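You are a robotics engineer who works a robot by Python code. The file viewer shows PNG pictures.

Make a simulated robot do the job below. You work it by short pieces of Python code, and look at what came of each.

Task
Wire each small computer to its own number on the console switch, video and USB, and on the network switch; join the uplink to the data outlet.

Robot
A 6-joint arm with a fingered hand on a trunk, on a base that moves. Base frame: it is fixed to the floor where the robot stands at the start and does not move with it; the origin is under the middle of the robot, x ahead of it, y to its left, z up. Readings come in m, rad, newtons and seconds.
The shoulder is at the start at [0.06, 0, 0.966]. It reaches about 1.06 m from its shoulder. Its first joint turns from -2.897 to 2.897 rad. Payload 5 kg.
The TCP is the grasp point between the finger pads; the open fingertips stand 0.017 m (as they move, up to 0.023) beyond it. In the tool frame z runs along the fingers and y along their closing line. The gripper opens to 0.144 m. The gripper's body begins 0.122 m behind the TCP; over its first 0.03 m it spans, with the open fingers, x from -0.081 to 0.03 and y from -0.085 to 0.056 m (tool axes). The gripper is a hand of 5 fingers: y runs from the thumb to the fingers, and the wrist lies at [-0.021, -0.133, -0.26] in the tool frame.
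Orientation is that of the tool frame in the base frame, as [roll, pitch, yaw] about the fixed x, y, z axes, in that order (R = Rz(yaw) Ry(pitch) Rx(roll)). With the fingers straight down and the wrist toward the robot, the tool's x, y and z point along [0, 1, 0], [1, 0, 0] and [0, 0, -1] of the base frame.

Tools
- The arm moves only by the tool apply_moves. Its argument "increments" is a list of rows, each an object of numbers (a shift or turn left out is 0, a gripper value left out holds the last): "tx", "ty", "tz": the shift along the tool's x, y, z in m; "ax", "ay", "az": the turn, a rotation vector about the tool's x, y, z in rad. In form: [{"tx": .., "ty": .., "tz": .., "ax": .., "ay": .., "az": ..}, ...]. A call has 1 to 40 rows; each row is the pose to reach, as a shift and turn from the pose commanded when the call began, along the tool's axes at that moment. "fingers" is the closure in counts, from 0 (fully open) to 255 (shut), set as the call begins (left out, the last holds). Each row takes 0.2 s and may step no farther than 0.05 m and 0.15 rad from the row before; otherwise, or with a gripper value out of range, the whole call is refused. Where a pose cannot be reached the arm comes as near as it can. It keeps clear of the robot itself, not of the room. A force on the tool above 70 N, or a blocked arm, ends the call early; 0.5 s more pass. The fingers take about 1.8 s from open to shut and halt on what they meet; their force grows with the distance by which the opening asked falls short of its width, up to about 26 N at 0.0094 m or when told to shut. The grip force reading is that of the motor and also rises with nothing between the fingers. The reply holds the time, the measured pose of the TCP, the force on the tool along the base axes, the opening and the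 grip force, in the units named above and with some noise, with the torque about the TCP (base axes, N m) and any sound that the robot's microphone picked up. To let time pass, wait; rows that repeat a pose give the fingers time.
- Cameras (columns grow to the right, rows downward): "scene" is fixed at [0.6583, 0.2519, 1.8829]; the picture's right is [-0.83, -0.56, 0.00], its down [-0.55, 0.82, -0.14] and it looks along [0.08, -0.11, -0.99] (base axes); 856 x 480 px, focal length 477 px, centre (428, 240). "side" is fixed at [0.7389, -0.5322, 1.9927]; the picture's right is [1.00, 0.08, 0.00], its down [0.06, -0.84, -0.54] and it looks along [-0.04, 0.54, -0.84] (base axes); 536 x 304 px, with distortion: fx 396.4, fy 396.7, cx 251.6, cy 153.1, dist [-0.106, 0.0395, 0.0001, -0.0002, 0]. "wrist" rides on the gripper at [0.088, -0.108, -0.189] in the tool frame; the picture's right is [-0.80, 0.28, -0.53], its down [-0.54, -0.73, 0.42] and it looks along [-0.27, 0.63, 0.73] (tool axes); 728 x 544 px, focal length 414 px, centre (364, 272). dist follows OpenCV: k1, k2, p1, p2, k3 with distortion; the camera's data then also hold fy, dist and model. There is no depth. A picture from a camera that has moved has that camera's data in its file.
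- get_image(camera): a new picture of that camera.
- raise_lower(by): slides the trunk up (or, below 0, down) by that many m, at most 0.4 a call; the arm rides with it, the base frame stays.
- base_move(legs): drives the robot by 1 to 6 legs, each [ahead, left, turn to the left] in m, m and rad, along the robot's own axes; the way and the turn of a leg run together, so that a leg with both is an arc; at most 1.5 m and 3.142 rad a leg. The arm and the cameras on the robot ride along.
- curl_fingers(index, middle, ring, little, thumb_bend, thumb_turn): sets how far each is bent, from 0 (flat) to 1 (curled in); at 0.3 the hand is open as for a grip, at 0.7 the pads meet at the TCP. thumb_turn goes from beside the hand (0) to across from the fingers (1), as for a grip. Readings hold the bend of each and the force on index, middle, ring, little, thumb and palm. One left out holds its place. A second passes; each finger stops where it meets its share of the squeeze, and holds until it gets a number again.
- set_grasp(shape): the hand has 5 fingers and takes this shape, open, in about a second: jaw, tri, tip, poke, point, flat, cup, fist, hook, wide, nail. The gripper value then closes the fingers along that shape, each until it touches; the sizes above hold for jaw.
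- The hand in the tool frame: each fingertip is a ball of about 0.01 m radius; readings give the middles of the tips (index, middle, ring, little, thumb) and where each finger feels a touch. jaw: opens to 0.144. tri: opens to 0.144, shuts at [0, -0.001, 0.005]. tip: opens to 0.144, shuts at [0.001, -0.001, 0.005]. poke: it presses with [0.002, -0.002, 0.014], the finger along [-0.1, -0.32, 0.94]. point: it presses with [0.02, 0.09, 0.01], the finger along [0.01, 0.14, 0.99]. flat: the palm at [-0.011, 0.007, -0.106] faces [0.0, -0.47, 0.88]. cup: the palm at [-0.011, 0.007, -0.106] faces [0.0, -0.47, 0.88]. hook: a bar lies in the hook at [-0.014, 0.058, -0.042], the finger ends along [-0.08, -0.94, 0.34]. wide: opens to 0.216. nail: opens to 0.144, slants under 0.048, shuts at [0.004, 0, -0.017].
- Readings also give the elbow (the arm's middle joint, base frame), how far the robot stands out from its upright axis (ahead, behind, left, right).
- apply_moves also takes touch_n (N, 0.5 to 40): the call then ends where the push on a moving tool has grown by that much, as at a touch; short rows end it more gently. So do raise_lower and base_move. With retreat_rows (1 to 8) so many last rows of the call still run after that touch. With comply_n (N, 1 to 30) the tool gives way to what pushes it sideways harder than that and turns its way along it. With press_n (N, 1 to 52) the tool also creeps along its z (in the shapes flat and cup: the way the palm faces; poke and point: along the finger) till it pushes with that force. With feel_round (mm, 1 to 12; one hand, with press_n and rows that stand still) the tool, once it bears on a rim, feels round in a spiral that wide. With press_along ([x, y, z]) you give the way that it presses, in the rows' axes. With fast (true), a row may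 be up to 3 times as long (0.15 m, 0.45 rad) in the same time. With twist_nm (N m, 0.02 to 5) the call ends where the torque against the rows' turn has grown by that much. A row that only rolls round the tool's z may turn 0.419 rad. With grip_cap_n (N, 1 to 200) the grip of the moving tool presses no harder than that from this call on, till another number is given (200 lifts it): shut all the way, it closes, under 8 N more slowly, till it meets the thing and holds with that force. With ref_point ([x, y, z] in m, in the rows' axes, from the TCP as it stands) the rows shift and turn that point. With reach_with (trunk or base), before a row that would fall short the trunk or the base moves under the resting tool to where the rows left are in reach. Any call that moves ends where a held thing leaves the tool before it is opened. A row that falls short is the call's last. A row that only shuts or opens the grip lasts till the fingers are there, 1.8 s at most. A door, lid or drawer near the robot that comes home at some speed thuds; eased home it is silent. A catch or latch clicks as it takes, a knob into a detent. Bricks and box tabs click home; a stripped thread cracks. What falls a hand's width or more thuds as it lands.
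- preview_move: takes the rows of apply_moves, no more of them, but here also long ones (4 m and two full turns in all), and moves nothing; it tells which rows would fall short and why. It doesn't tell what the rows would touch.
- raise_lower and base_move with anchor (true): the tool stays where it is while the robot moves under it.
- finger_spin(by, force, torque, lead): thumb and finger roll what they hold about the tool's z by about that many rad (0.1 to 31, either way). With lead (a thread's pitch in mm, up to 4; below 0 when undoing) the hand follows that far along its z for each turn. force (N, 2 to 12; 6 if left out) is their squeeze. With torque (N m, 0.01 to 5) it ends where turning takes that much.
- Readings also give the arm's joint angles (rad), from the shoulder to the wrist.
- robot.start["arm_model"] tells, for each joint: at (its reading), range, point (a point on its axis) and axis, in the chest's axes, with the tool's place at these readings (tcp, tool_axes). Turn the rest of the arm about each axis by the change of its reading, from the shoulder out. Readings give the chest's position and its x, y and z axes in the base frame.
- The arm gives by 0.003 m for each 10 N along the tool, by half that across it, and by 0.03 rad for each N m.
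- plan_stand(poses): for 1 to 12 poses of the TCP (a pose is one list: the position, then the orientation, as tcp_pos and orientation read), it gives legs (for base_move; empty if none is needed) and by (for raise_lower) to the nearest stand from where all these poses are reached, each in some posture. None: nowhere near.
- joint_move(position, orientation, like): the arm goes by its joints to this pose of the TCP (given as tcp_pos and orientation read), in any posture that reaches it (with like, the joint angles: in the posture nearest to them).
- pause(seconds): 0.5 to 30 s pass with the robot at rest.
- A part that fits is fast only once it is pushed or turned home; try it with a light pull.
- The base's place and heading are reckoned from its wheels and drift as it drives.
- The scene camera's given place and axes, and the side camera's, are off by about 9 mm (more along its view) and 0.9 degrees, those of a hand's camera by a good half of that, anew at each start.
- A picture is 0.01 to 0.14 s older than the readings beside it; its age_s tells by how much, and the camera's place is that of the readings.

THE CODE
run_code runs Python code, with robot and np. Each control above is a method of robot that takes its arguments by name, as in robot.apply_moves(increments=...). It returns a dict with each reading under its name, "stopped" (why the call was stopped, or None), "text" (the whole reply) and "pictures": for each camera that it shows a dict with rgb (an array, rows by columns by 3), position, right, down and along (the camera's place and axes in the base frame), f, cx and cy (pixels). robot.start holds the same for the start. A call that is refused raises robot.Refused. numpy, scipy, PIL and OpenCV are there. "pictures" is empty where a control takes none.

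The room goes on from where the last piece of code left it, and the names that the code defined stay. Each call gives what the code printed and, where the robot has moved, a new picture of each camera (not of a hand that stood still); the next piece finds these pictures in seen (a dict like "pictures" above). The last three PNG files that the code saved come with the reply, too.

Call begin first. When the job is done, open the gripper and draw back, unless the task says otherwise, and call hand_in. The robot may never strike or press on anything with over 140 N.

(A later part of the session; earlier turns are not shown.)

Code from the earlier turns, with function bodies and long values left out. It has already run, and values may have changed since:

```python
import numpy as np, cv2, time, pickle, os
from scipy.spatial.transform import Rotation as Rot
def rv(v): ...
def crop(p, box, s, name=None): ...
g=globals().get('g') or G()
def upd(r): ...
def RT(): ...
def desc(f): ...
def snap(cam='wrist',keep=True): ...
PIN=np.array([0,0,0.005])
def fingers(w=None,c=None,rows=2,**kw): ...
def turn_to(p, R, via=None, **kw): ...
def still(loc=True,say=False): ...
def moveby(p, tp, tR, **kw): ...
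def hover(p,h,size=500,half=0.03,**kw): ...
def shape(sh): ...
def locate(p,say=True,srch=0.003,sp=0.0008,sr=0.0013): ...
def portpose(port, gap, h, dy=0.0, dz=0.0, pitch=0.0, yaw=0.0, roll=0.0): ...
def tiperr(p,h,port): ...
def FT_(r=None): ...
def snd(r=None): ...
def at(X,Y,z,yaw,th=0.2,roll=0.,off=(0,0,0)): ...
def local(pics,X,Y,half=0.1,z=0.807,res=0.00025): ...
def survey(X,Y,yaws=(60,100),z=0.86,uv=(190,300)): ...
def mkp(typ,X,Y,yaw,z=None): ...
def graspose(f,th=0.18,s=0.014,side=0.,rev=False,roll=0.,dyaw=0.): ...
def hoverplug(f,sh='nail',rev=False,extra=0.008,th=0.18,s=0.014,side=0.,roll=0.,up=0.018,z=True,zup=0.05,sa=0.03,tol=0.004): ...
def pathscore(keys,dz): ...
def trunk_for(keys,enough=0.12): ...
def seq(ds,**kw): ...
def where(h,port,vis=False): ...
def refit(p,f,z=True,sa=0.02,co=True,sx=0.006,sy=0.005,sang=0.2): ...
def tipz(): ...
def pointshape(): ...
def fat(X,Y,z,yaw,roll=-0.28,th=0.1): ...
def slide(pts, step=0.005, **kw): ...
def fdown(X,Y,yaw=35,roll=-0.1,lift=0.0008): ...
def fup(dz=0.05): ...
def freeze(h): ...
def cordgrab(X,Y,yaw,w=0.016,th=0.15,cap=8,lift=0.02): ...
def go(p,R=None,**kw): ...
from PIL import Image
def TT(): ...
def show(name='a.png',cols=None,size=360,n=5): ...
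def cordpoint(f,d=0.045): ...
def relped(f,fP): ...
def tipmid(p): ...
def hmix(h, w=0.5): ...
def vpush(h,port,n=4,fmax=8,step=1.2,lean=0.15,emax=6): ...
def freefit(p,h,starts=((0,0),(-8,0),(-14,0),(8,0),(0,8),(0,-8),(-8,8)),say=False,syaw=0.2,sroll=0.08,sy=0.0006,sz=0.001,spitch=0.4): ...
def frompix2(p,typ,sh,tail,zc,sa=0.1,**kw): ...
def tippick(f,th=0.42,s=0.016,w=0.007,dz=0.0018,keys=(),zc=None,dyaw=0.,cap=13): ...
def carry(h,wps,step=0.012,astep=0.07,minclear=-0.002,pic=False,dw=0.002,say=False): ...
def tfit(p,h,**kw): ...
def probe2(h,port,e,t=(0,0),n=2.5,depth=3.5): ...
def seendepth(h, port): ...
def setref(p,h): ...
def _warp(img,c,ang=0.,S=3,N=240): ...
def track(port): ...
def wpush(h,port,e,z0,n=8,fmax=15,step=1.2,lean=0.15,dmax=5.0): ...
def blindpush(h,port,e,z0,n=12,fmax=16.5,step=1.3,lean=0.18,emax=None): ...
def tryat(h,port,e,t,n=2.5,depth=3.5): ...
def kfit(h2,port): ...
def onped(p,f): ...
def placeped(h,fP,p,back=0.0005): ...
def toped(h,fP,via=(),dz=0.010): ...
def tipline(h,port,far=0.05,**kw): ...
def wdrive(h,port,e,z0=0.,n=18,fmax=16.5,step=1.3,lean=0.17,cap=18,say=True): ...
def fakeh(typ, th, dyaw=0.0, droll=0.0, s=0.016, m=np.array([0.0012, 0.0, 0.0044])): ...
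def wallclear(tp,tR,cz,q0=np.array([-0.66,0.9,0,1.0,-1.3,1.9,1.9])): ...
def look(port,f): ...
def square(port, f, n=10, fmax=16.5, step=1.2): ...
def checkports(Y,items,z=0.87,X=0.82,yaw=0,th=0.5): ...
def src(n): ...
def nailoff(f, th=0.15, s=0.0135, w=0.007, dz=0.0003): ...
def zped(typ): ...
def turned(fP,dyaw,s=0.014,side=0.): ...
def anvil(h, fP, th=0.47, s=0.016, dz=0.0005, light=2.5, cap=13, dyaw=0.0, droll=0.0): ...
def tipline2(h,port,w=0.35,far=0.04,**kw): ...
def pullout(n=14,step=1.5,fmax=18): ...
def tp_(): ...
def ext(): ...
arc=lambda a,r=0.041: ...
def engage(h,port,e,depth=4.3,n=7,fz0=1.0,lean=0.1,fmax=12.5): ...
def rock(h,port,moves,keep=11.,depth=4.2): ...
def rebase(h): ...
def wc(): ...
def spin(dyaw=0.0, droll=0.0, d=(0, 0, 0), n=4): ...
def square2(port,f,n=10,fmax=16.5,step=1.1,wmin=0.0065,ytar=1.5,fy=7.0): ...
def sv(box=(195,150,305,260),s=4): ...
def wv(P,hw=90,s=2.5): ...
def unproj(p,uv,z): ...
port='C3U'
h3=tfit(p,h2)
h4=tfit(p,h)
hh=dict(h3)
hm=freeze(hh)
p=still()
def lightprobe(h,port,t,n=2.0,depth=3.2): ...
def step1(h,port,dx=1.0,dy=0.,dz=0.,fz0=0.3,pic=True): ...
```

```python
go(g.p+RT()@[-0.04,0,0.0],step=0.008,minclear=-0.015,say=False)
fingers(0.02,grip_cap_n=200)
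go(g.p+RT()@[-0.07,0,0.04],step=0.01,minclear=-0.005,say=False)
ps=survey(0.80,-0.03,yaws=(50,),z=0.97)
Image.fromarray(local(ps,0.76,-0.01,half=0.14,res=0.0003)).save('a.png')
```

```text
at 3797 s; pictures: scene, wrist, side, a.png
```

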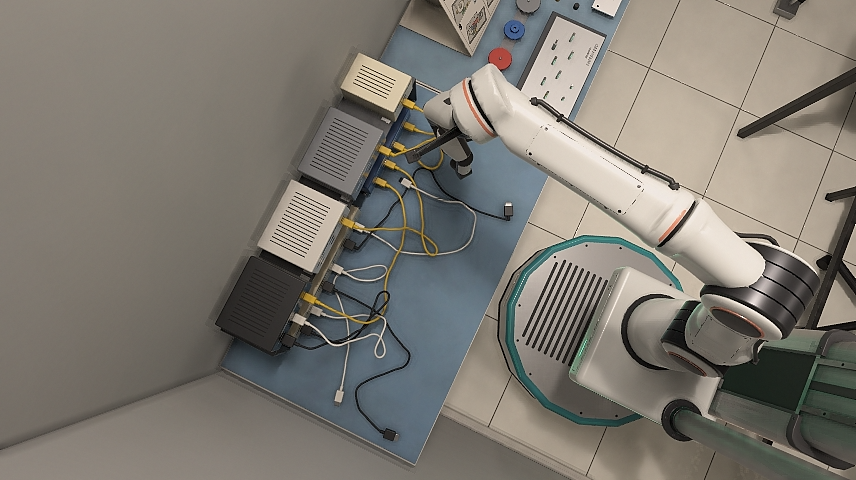

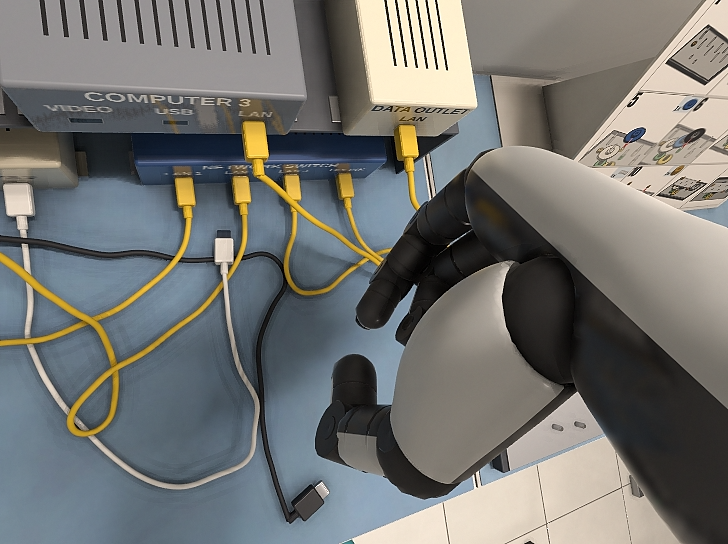

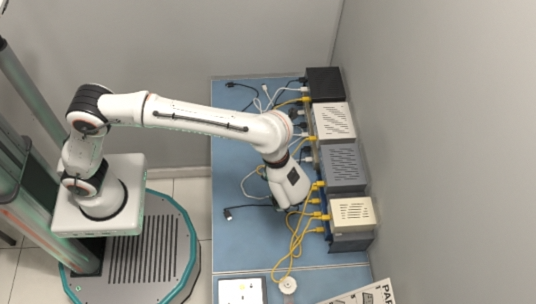

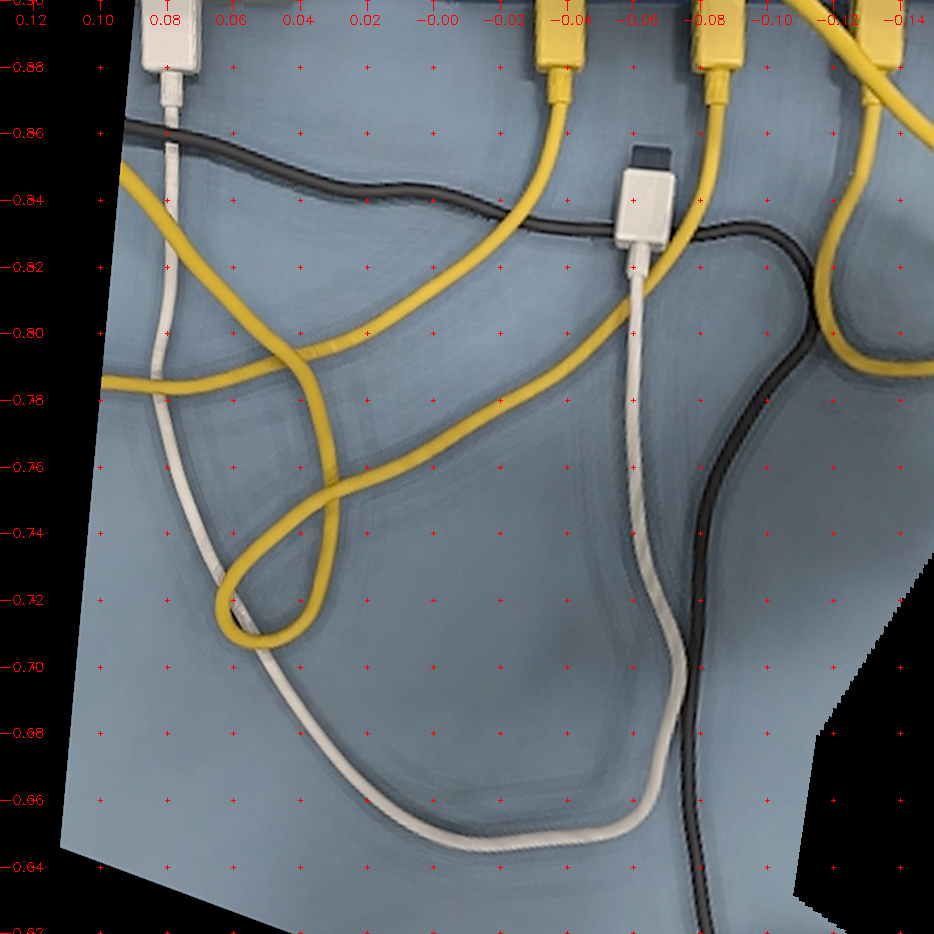

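```python
g.ims=[]
fingers(0.013,grip_cap_n=200)
turn_to(*at(0.72,-0.05,0.97,0,0.15),say=False,minclear=0.005)
print(trunk_for([at(0.768,-0.06,0.87,0,0.15),at(0.768,-0.06,0.81,0,0.15),at(0.62,-0.02,0.82,-10,0.15)]))
cordgrab(0.768,-0.0592,0,w=0.013)
show()
```

```text
0.43835240431918354
down t 3807.9 ballz [ 8.5 10.3] touch-tip [[-0.6, -0.3, 10.2], None] ff 1.8 0.0 F [ 0.1 -0.8  1.6] w 0.0127
shut t 3809.8 ballz [ 9.6 11. ] touch-tip [None, None] ff 0.0 0.0 F [0.1 0.5 3.1] w 0.0
up t 3811.6 ballz [29.1 32. ] touch-tip [None, None] ff 0.0 0.0 F [-0.2 -0.2 -0.2] w 0.0
at 3812 s; pictures: scene, wrist, side, a.png
```

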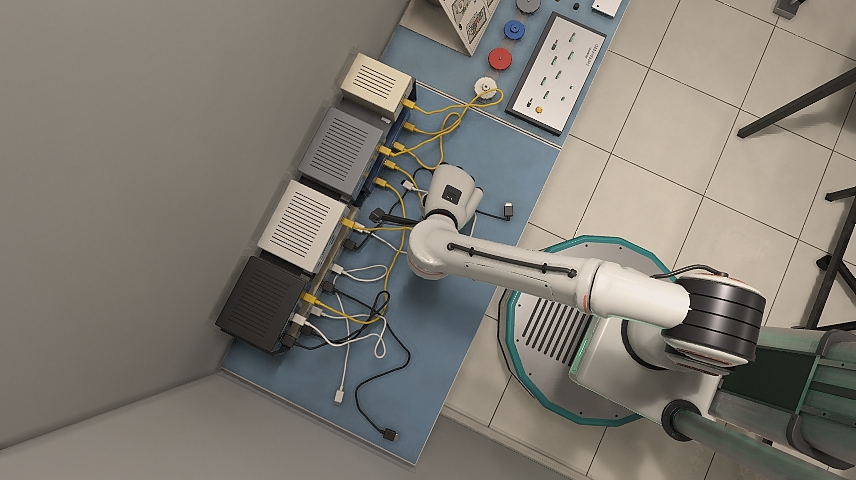

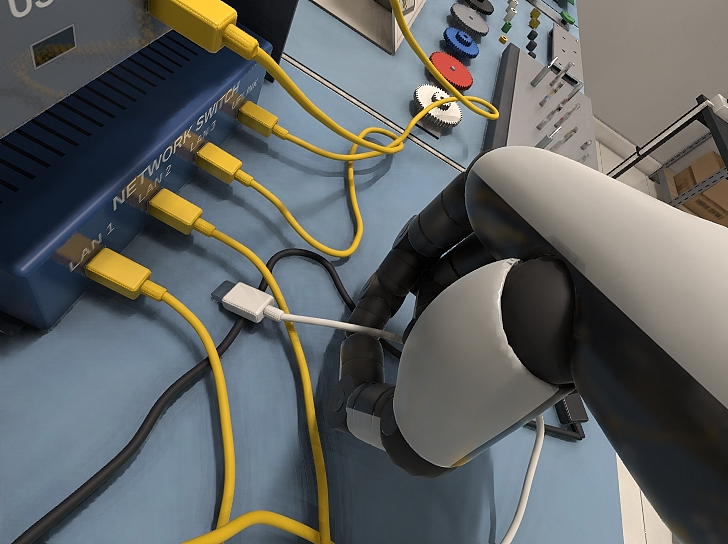

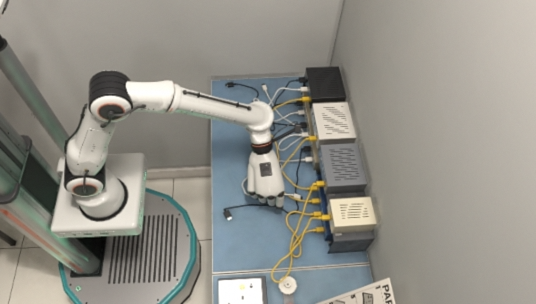

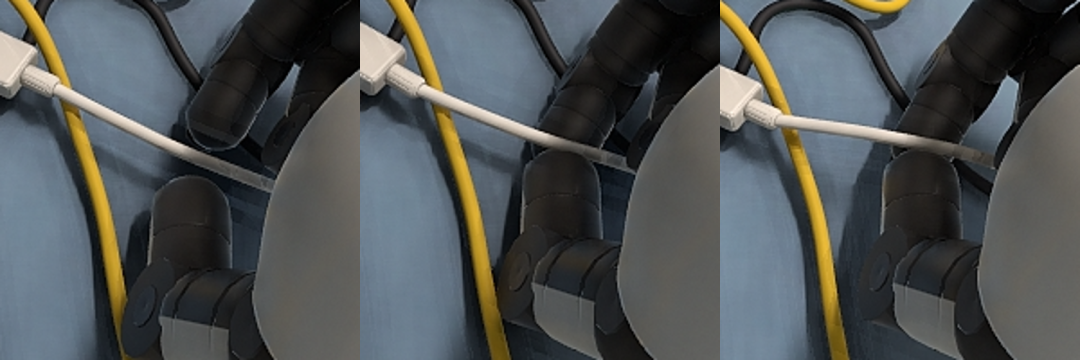

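```python
g.ims=[]
for wp in [(0.775,-0.058,0.875,0),(0.772,-0.055,0.915,0),(0.73,-0.04,0.925,0),(0.68,-0.025,0.91,0)]:
    go(*at(*wp,0.15),step=0.005,astep=0.05,minclear=0.0,say=False); g.ims.append(crop(snap(keep=False),(160,220,440,500),1.5)); print(FT_().round(1))
show(size=400)
```

```text
[ 0.3 -0.5 -0.3]
[-0.1 -0.6 -0.5]
[-0.   0.4 -0.3]
[-1.3  0.2 -0.4]
at 3822 s; pictures: scene, wrist, side, a.png
```

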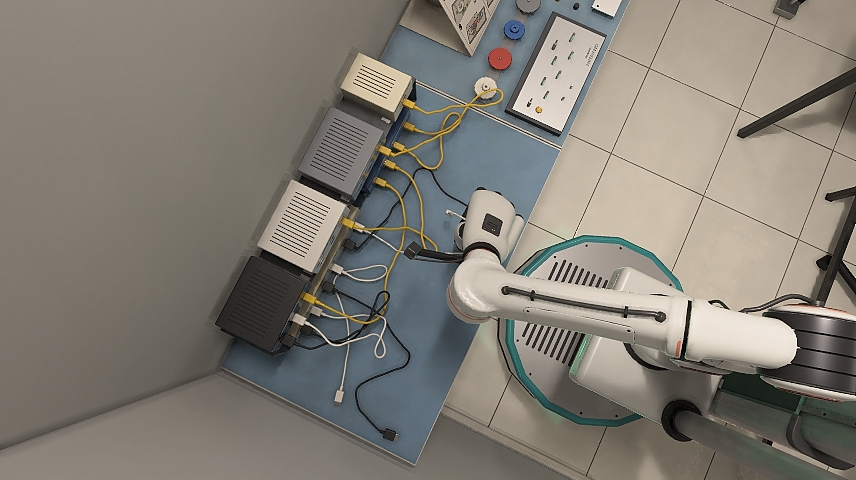

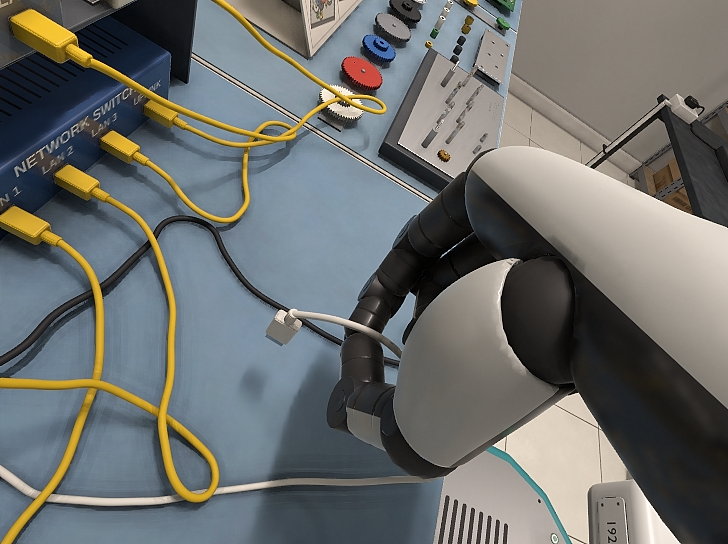

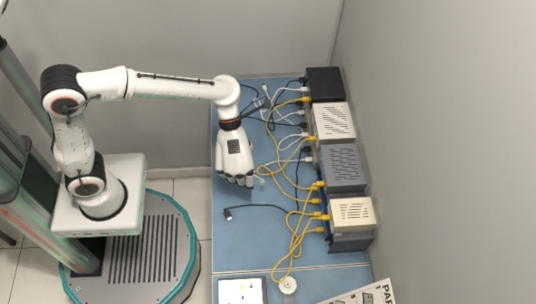

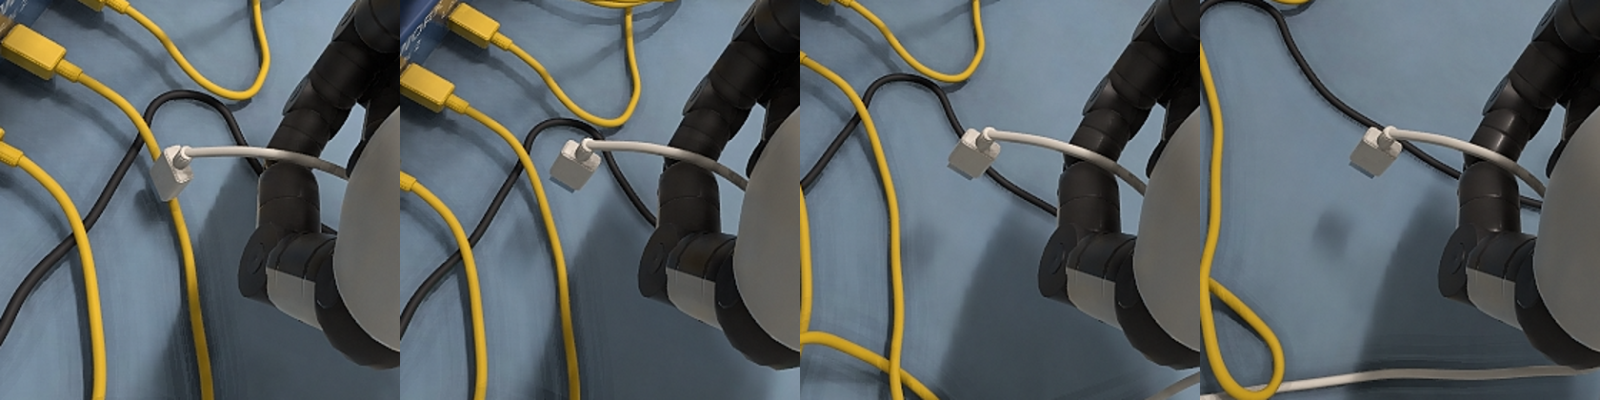

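```python
g.ims=[]
for wp in [(0.665,0.012,0.88,0),(0.662,0.012,0.858,0),(0.652,-0.008,0.843,15),(0.64,-0.028,0.828,25)]:
    go(*at(*wp,0.15),step=0.004,astep=0.05,minclear=0.0,say=False); g.ims.append(crop(snap(keep=False),(160,220,440,500),1.5)); print(FT_().round(1))
show(size=400)
```

```text
[0.  0.2 0.5]
[-0.   1.2  0.8]
[ 0.9 -0.1  0.6]
[ 0.3 -0.1  0.2]
at 3830 s; pictures: scene, wrist, side, a.png
```

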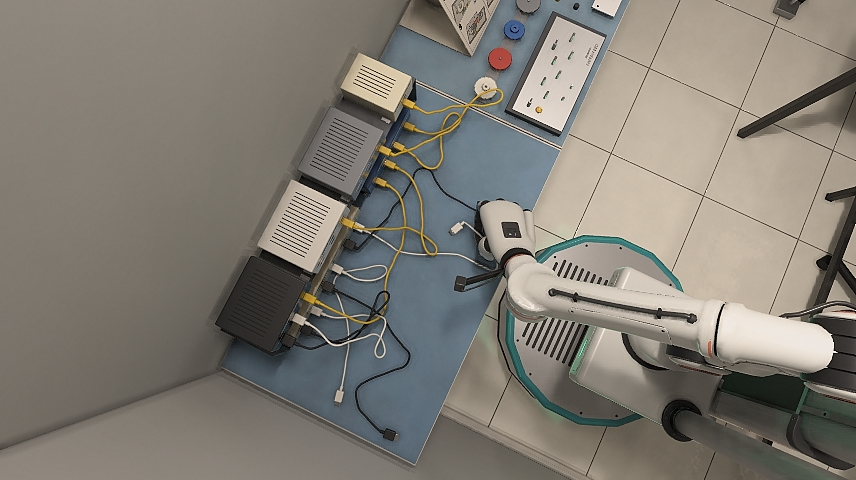

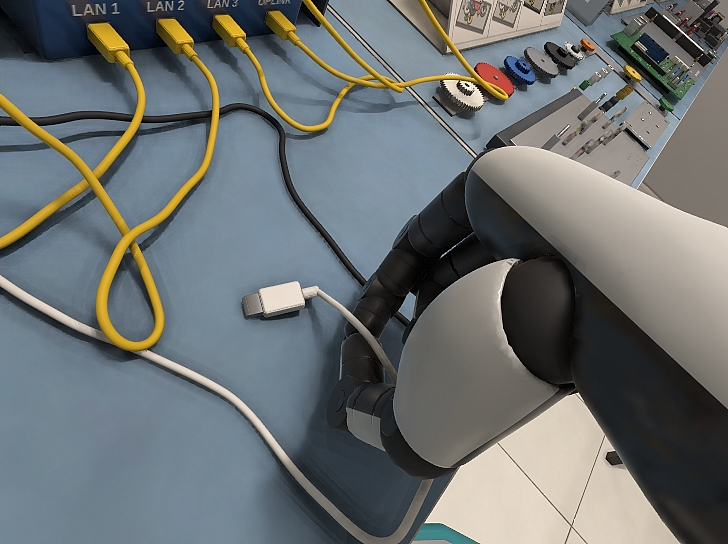

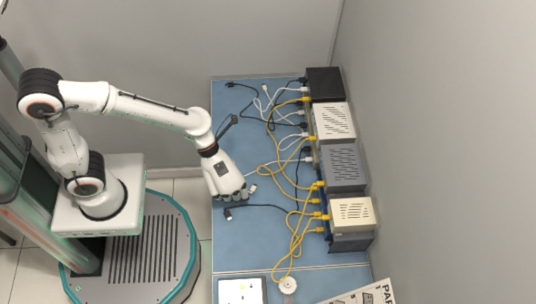

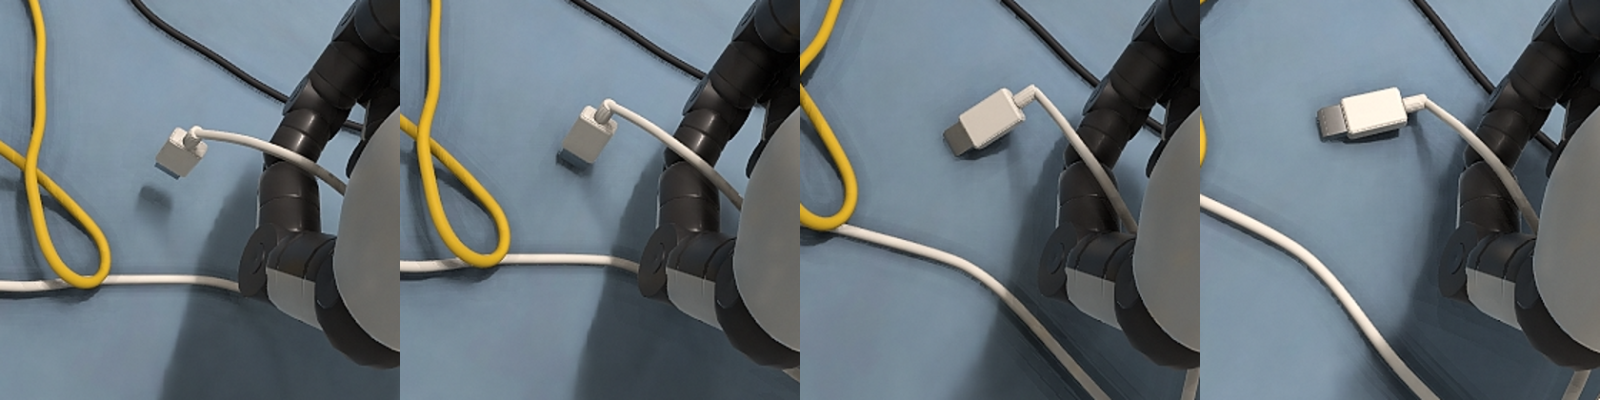

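```python
g.ims=[]
go(*at(0.638,-0.028,0.821,25,0.15),step=0.004,minclear=-0.003,say=False)
fingers(0.04,rows=5,grip_cap_n=200); g.ims.append(crop(snap(keep=False),(160,200,480,520),1.4))
go(g.p+RT()@[-0.005,0.010,0.002],step=0.004,minclear=-0.01,say=False); g.ims.append(crop(snap(keep=False),(160,200,480,520),1.4))
go(g.p+RT()@[0.0,0,0.04],step=0.005,minclear=-0.01,say=False); g.ims.append(crop(snap(keep=False),(160,200,480,520),1.4))
show(size=450)
```

```text
at 3836 s; pictures: scene, wrist, side, a.png
```

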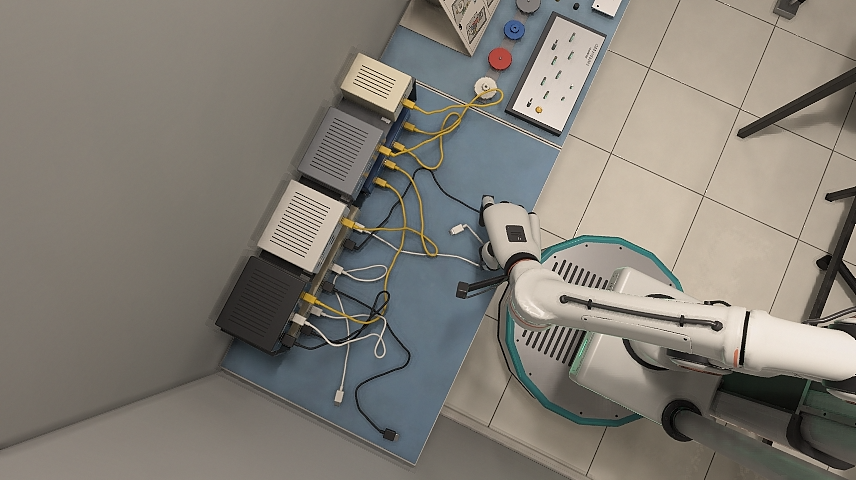

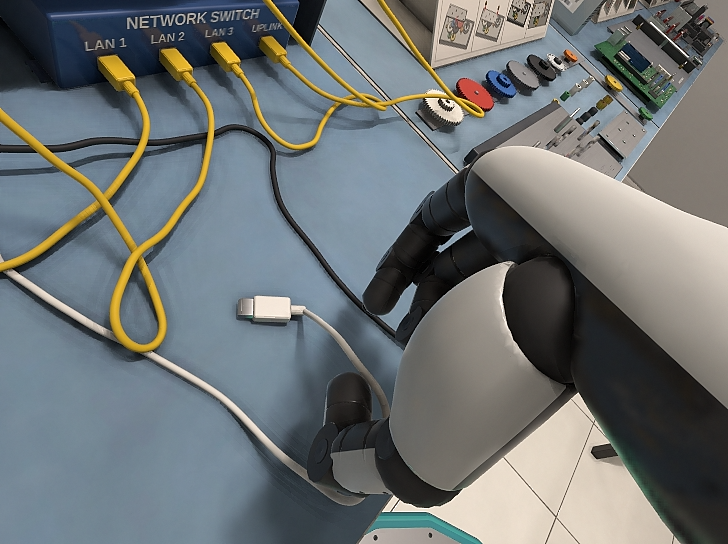

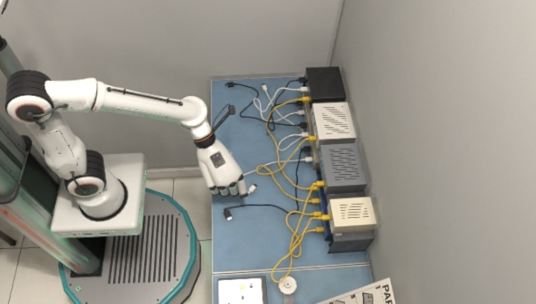

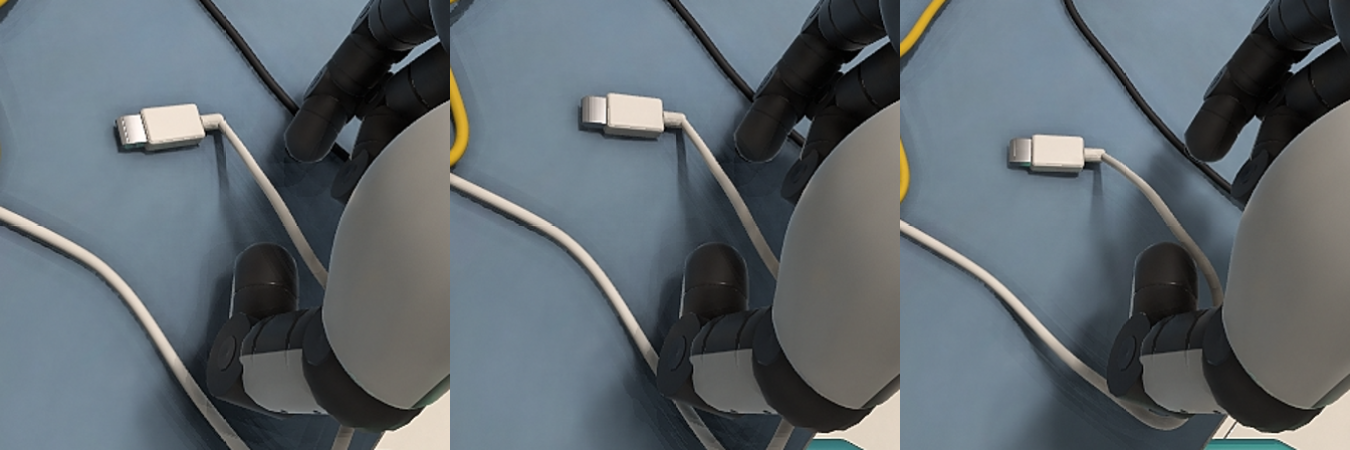

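```python
go(g.p+RT()@[0.02,-0.01,0.05],step=0.006,minclear=-0.01,say=False)
p=still()
pc=snap('scene',keep=False)
ps=survey(0.68,-0.02,yaws=(30,),z=0.93,uv=(200,300))
Image.fromarray(local(ps,0.68,-0.02,half=0.13,res=0.0003)).save('a.png')
```

```text
at 3841 s; pictures: scene, wrist, side, a.png
```

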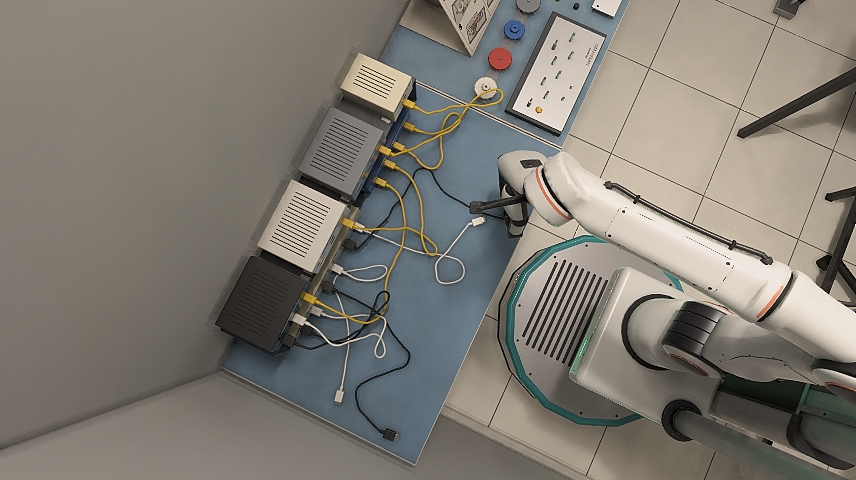

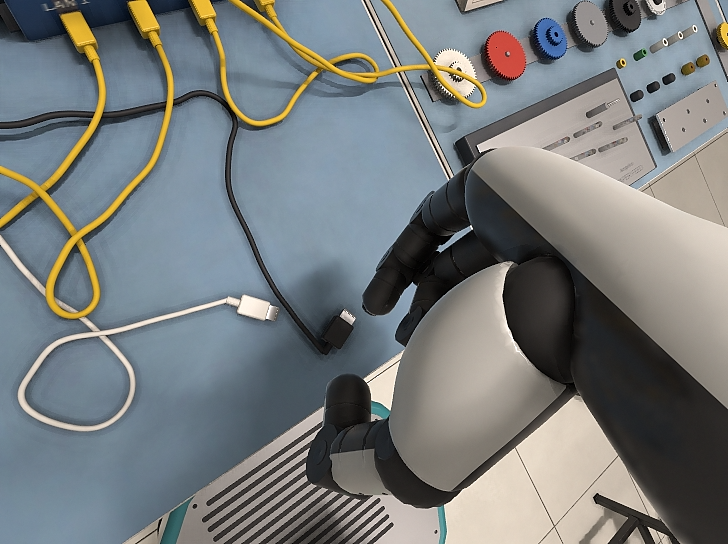

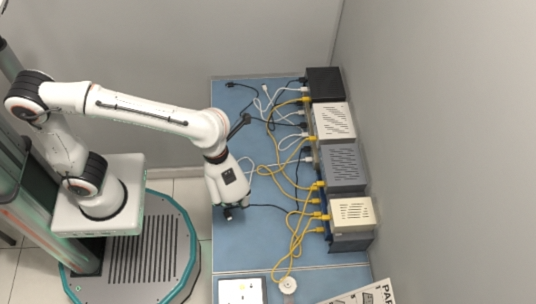

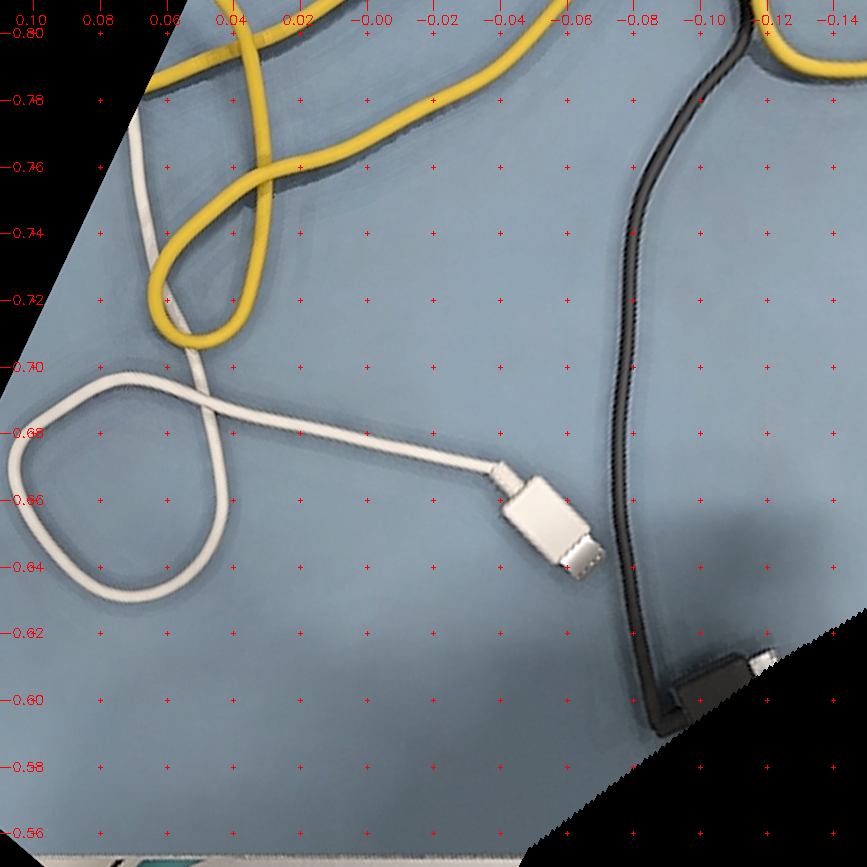

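```python
g.ims=[]
turn_to(*at(0.68,0.0,0.95,10,0.2),say=False,minclear=0.005)
pointshape()
keys=[fat(0.692,-0.018,0.855,-5,-0.1),fat(0.692,-0.018,0.805,-5,-0.1),fat(0.59,0.04,0.805,-5,-0.1)]
print(trunk_for(keys))
fdown(0.692,-0.018,yaw=-5)
for q in [(0.655,0.003),(0.62,0.022),(0.595,0.038)]:
    slide([q]); g.ims.append(crop(snap(keep=False),(200,100,500,400),1.5)); print(FT_().round(1))
slide([(0.605,0.033)])
fup(0.03); g.ims.append(crop(snap(keep=False),(150,100,500,450),1.5)); fup(0.04); g.ims.append(crop(snap(keep=False),(150,150,500,500),1.5))
show(size=330)
```

```text
0.5579909827836658
finger down [ 0.6931 -0.0148  0.8089] [ 0.2 -0.4 -0.1]
[-0.2  0.5  0.6]
[ 0.3 -0.2  0.5]
[ 0.5 -0.2  0.4]
at 3862 s; pictures: scene, wrist, side, a.png
```

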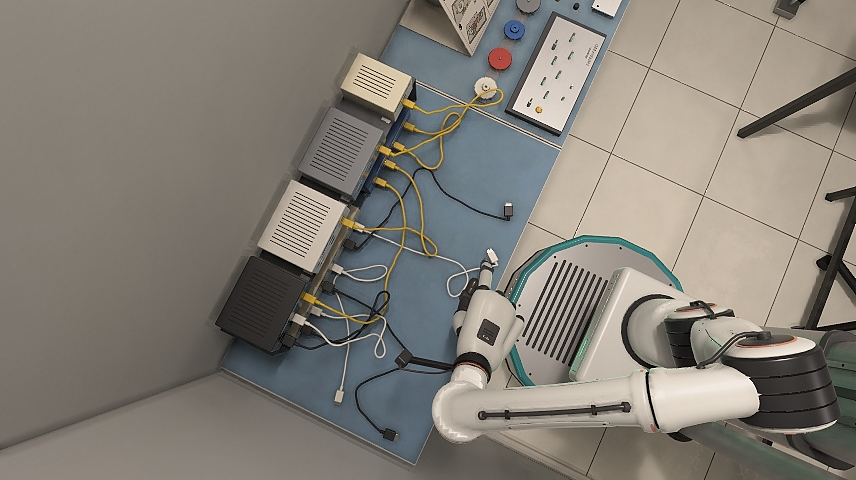

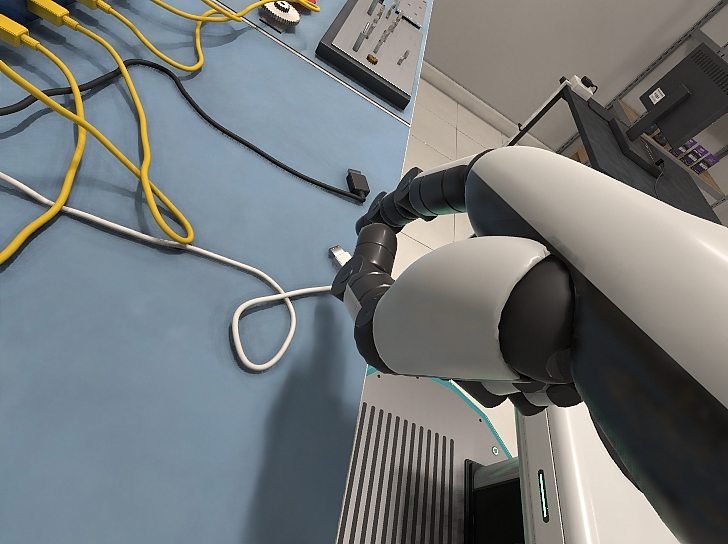

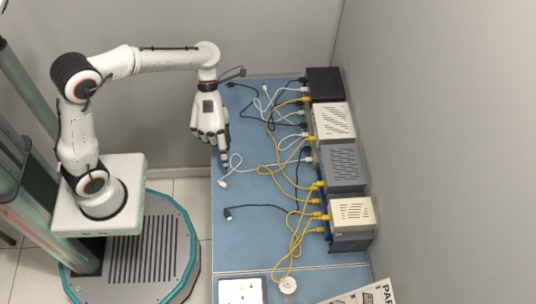

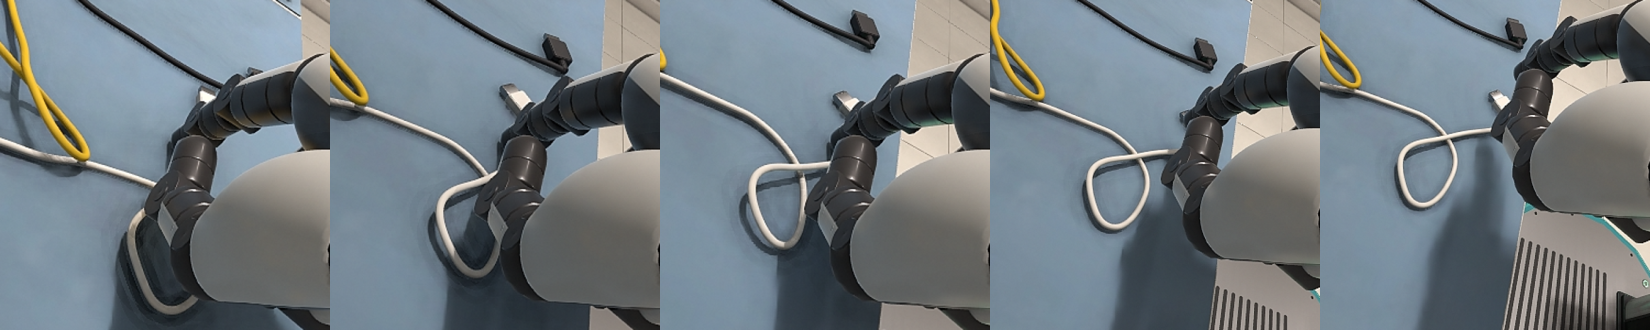

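```python
fup(0.04)
shape('nail'); fingers(0.024,grip_cap_n=200)
ps=survey(0.60,0.02,yaws=(0,),z=0.90,uv=(230,340))
Image.fromarray(local(ps,0.63,0.02,half=0.1,res=0.00025)).save('a.png')
```

```text
at 3868 s; pictures: scene, wrist, side, a.png
```

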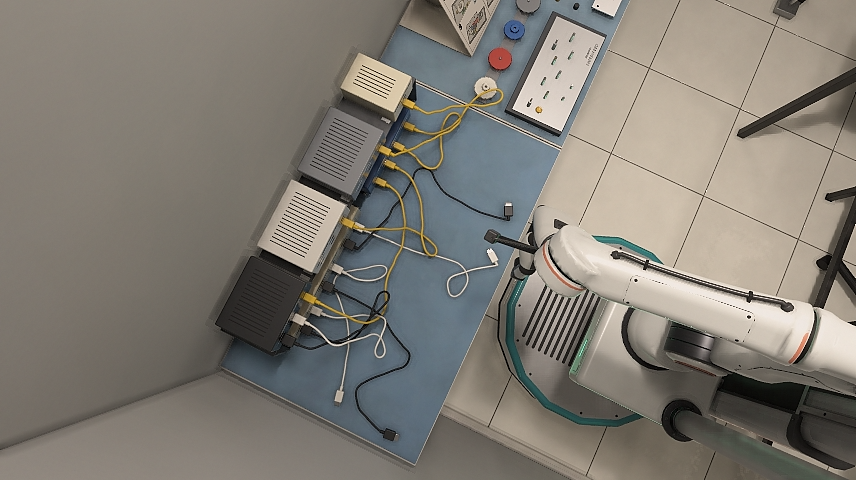

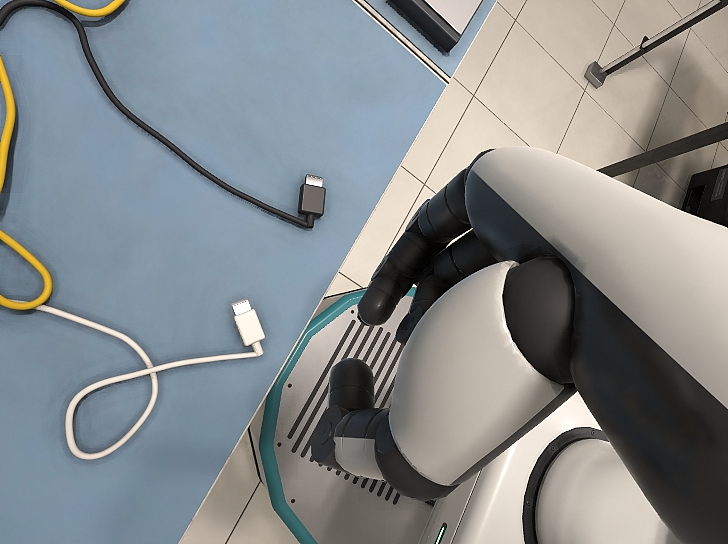

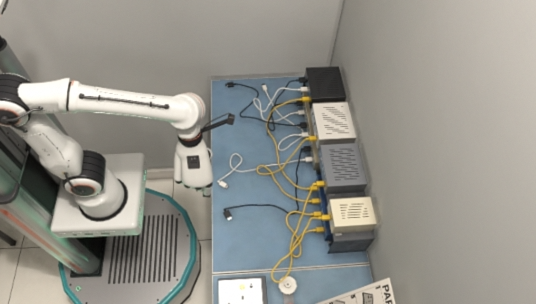

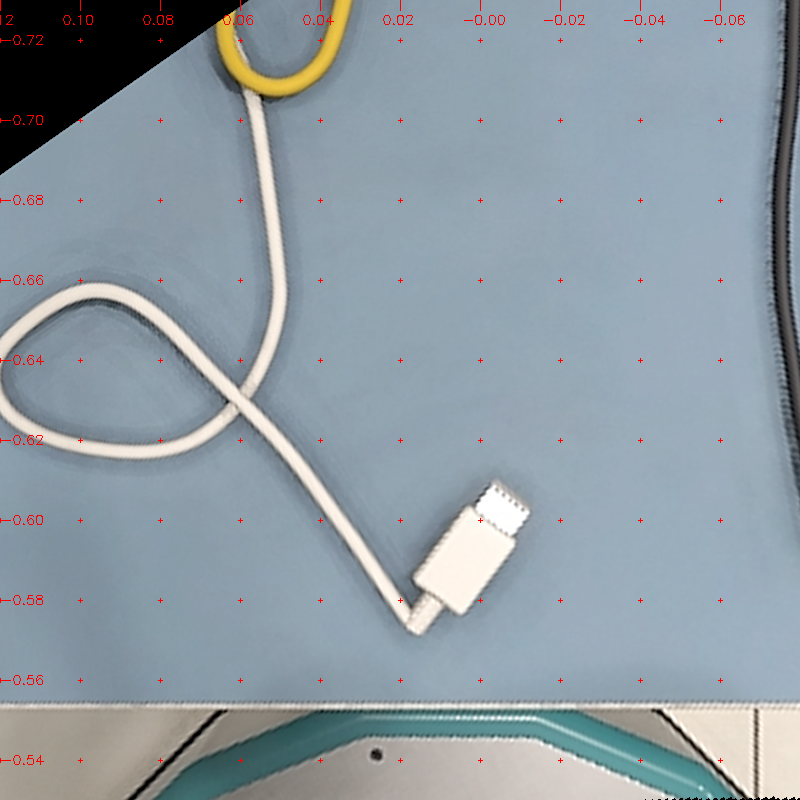

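```python
g.ims=[]
go(g.p+RT()@[0.05,0.03,0.03],step=0.01,minclear=0.0,say=False)
pointshape()
fdown(0.625,0.032,yaw=-5)
for q in [(0.606,0.055),(0.588,0.075)]:
    slide([q]); g.ims.append(crop(snap(keep=False),(200,100,500,400),1.5)); print(FT_().round(1))
slide([(0.597,0.066)])
fup(0.03); g.ims.append(crop(snap(keep=False),(150,100,500,450),1.5)); fup(0.05); g.ims.append(crop(snap(keep=False),(150,150,500,500),1.5))
show('b.png',size=330)
go(g.p+RT()@[-0.03,-0.05,0.0],step=0.01,minclear=0.0,say=False); p=still()
Image.fromarray(local([p],0.63,0.02,half=0.1,res=0.00025)).save('a.png')
```

```text
finger down [0.6236 0.0313 0.8091] [0.4 0.8 1.7]
[ 0.1 -0.   0.3]
[-0.3  0.6  0.4]
at 3889 s; pictures: scene, wrist, side, b.png, a.png
```

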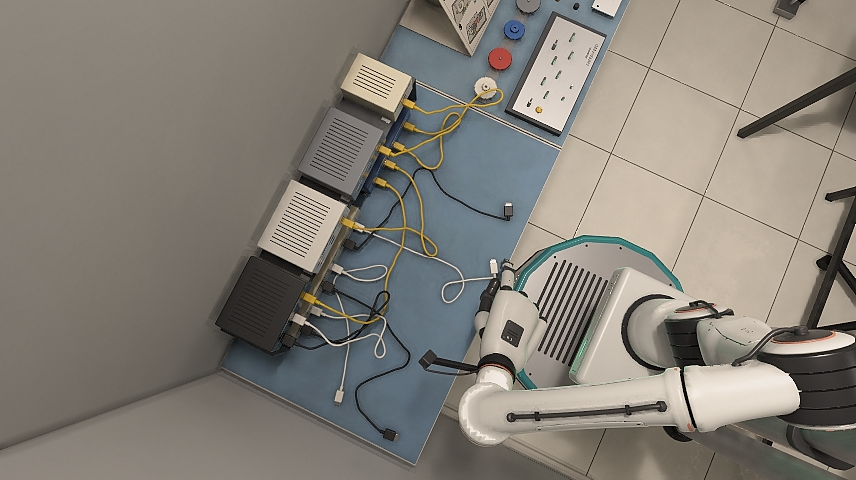

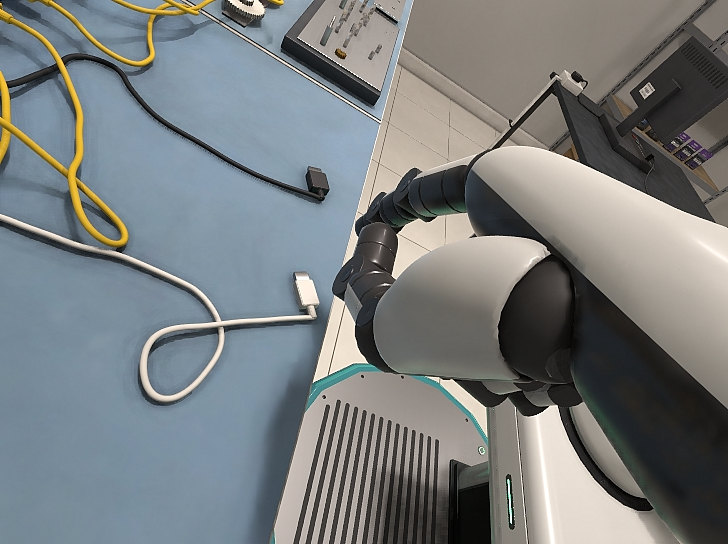

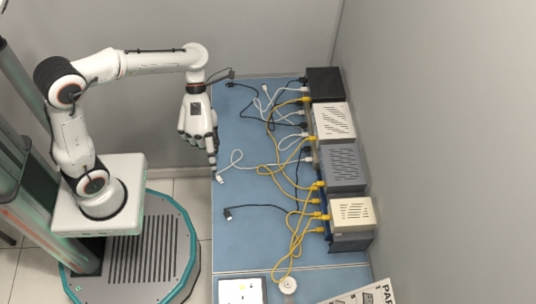

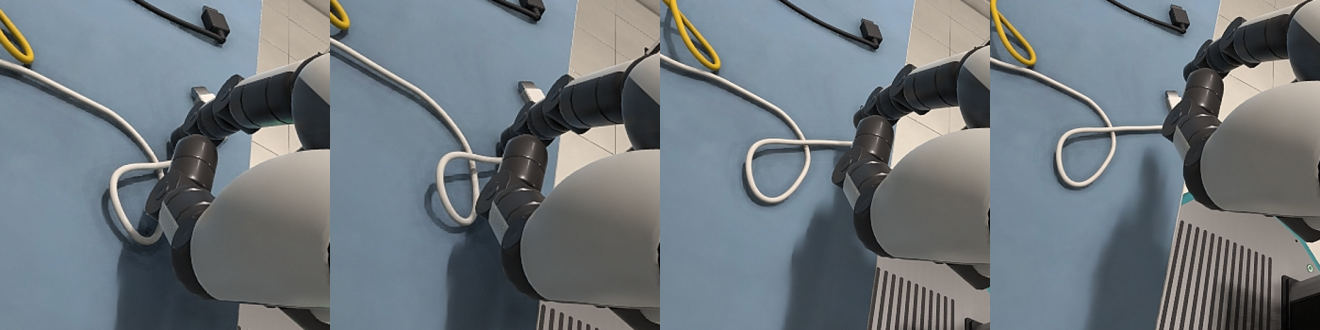

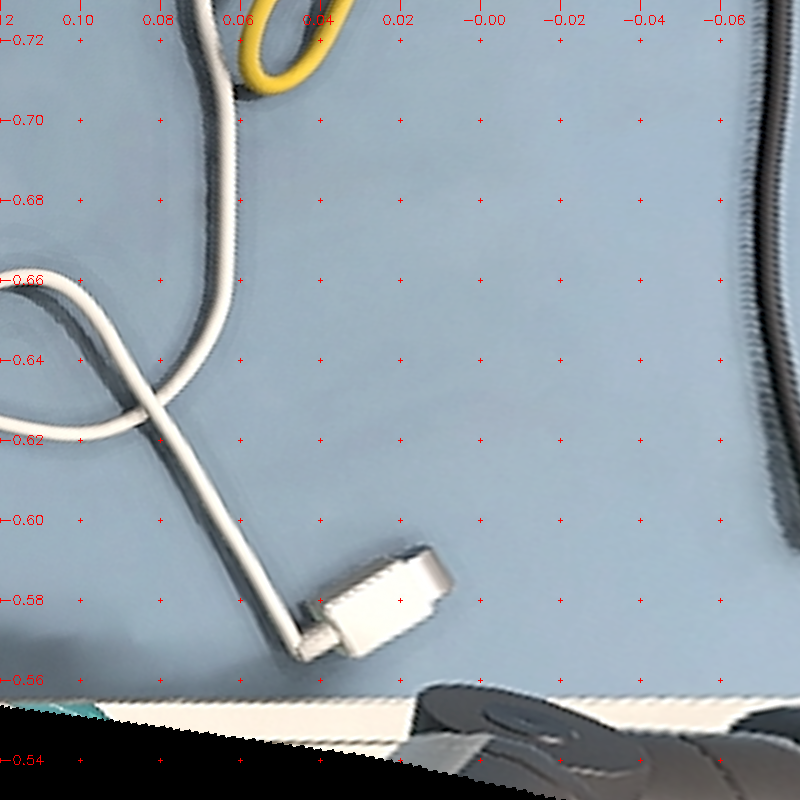

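```python
f=refit(p,mkp('W',0.584,0.016,-60)); print(desc(f))
go(g.p+RT()@[0.05,0.03,0.02],step=0.01,minclear=0.0,say=False)
shape('nail')
tp,tR=graspose(f,0.3,0.0155); keys=[(tp+[0,0,0.05],tR),(tp,tR),at(0.62,0.0,0.86,-30,0.3),at(0.69,-0.078,0.81,0,0.3)]
print([(z,round(float(pathscore(keys,z-g.cp[2])),2)) for z in (0.87,0.92,0.95,1.0)],g.cp)
if trunk_for(keys)>0.05:
    f=hoverplug(f,th=0.3,s=0.0155,tol=0.007); show(size=500)
```

```text
W pos [0.5839 0.016  0.8047] yaw/pitch/roll [-58.9   0.4   0.5] n 1 rms 0.35 sd [0.14 0.3  0.29]
[(0.87, 0.48), (0.92, 0.43), (0.95, 0.36), (1.0, 0.27)] [0.1167 0.0078 0.9494]
hover W pos [0.5831 0.0162 0.8047] yaw/pitch/roll [-59.4   0.8   0.5] n 1 rms 0.30 sd [0.18 0.13 0.28] moved 0.0008 0.01 edge 60 loc None w 0.0243
at 3899 s; pictures: scene, wrist, side, a.png
```

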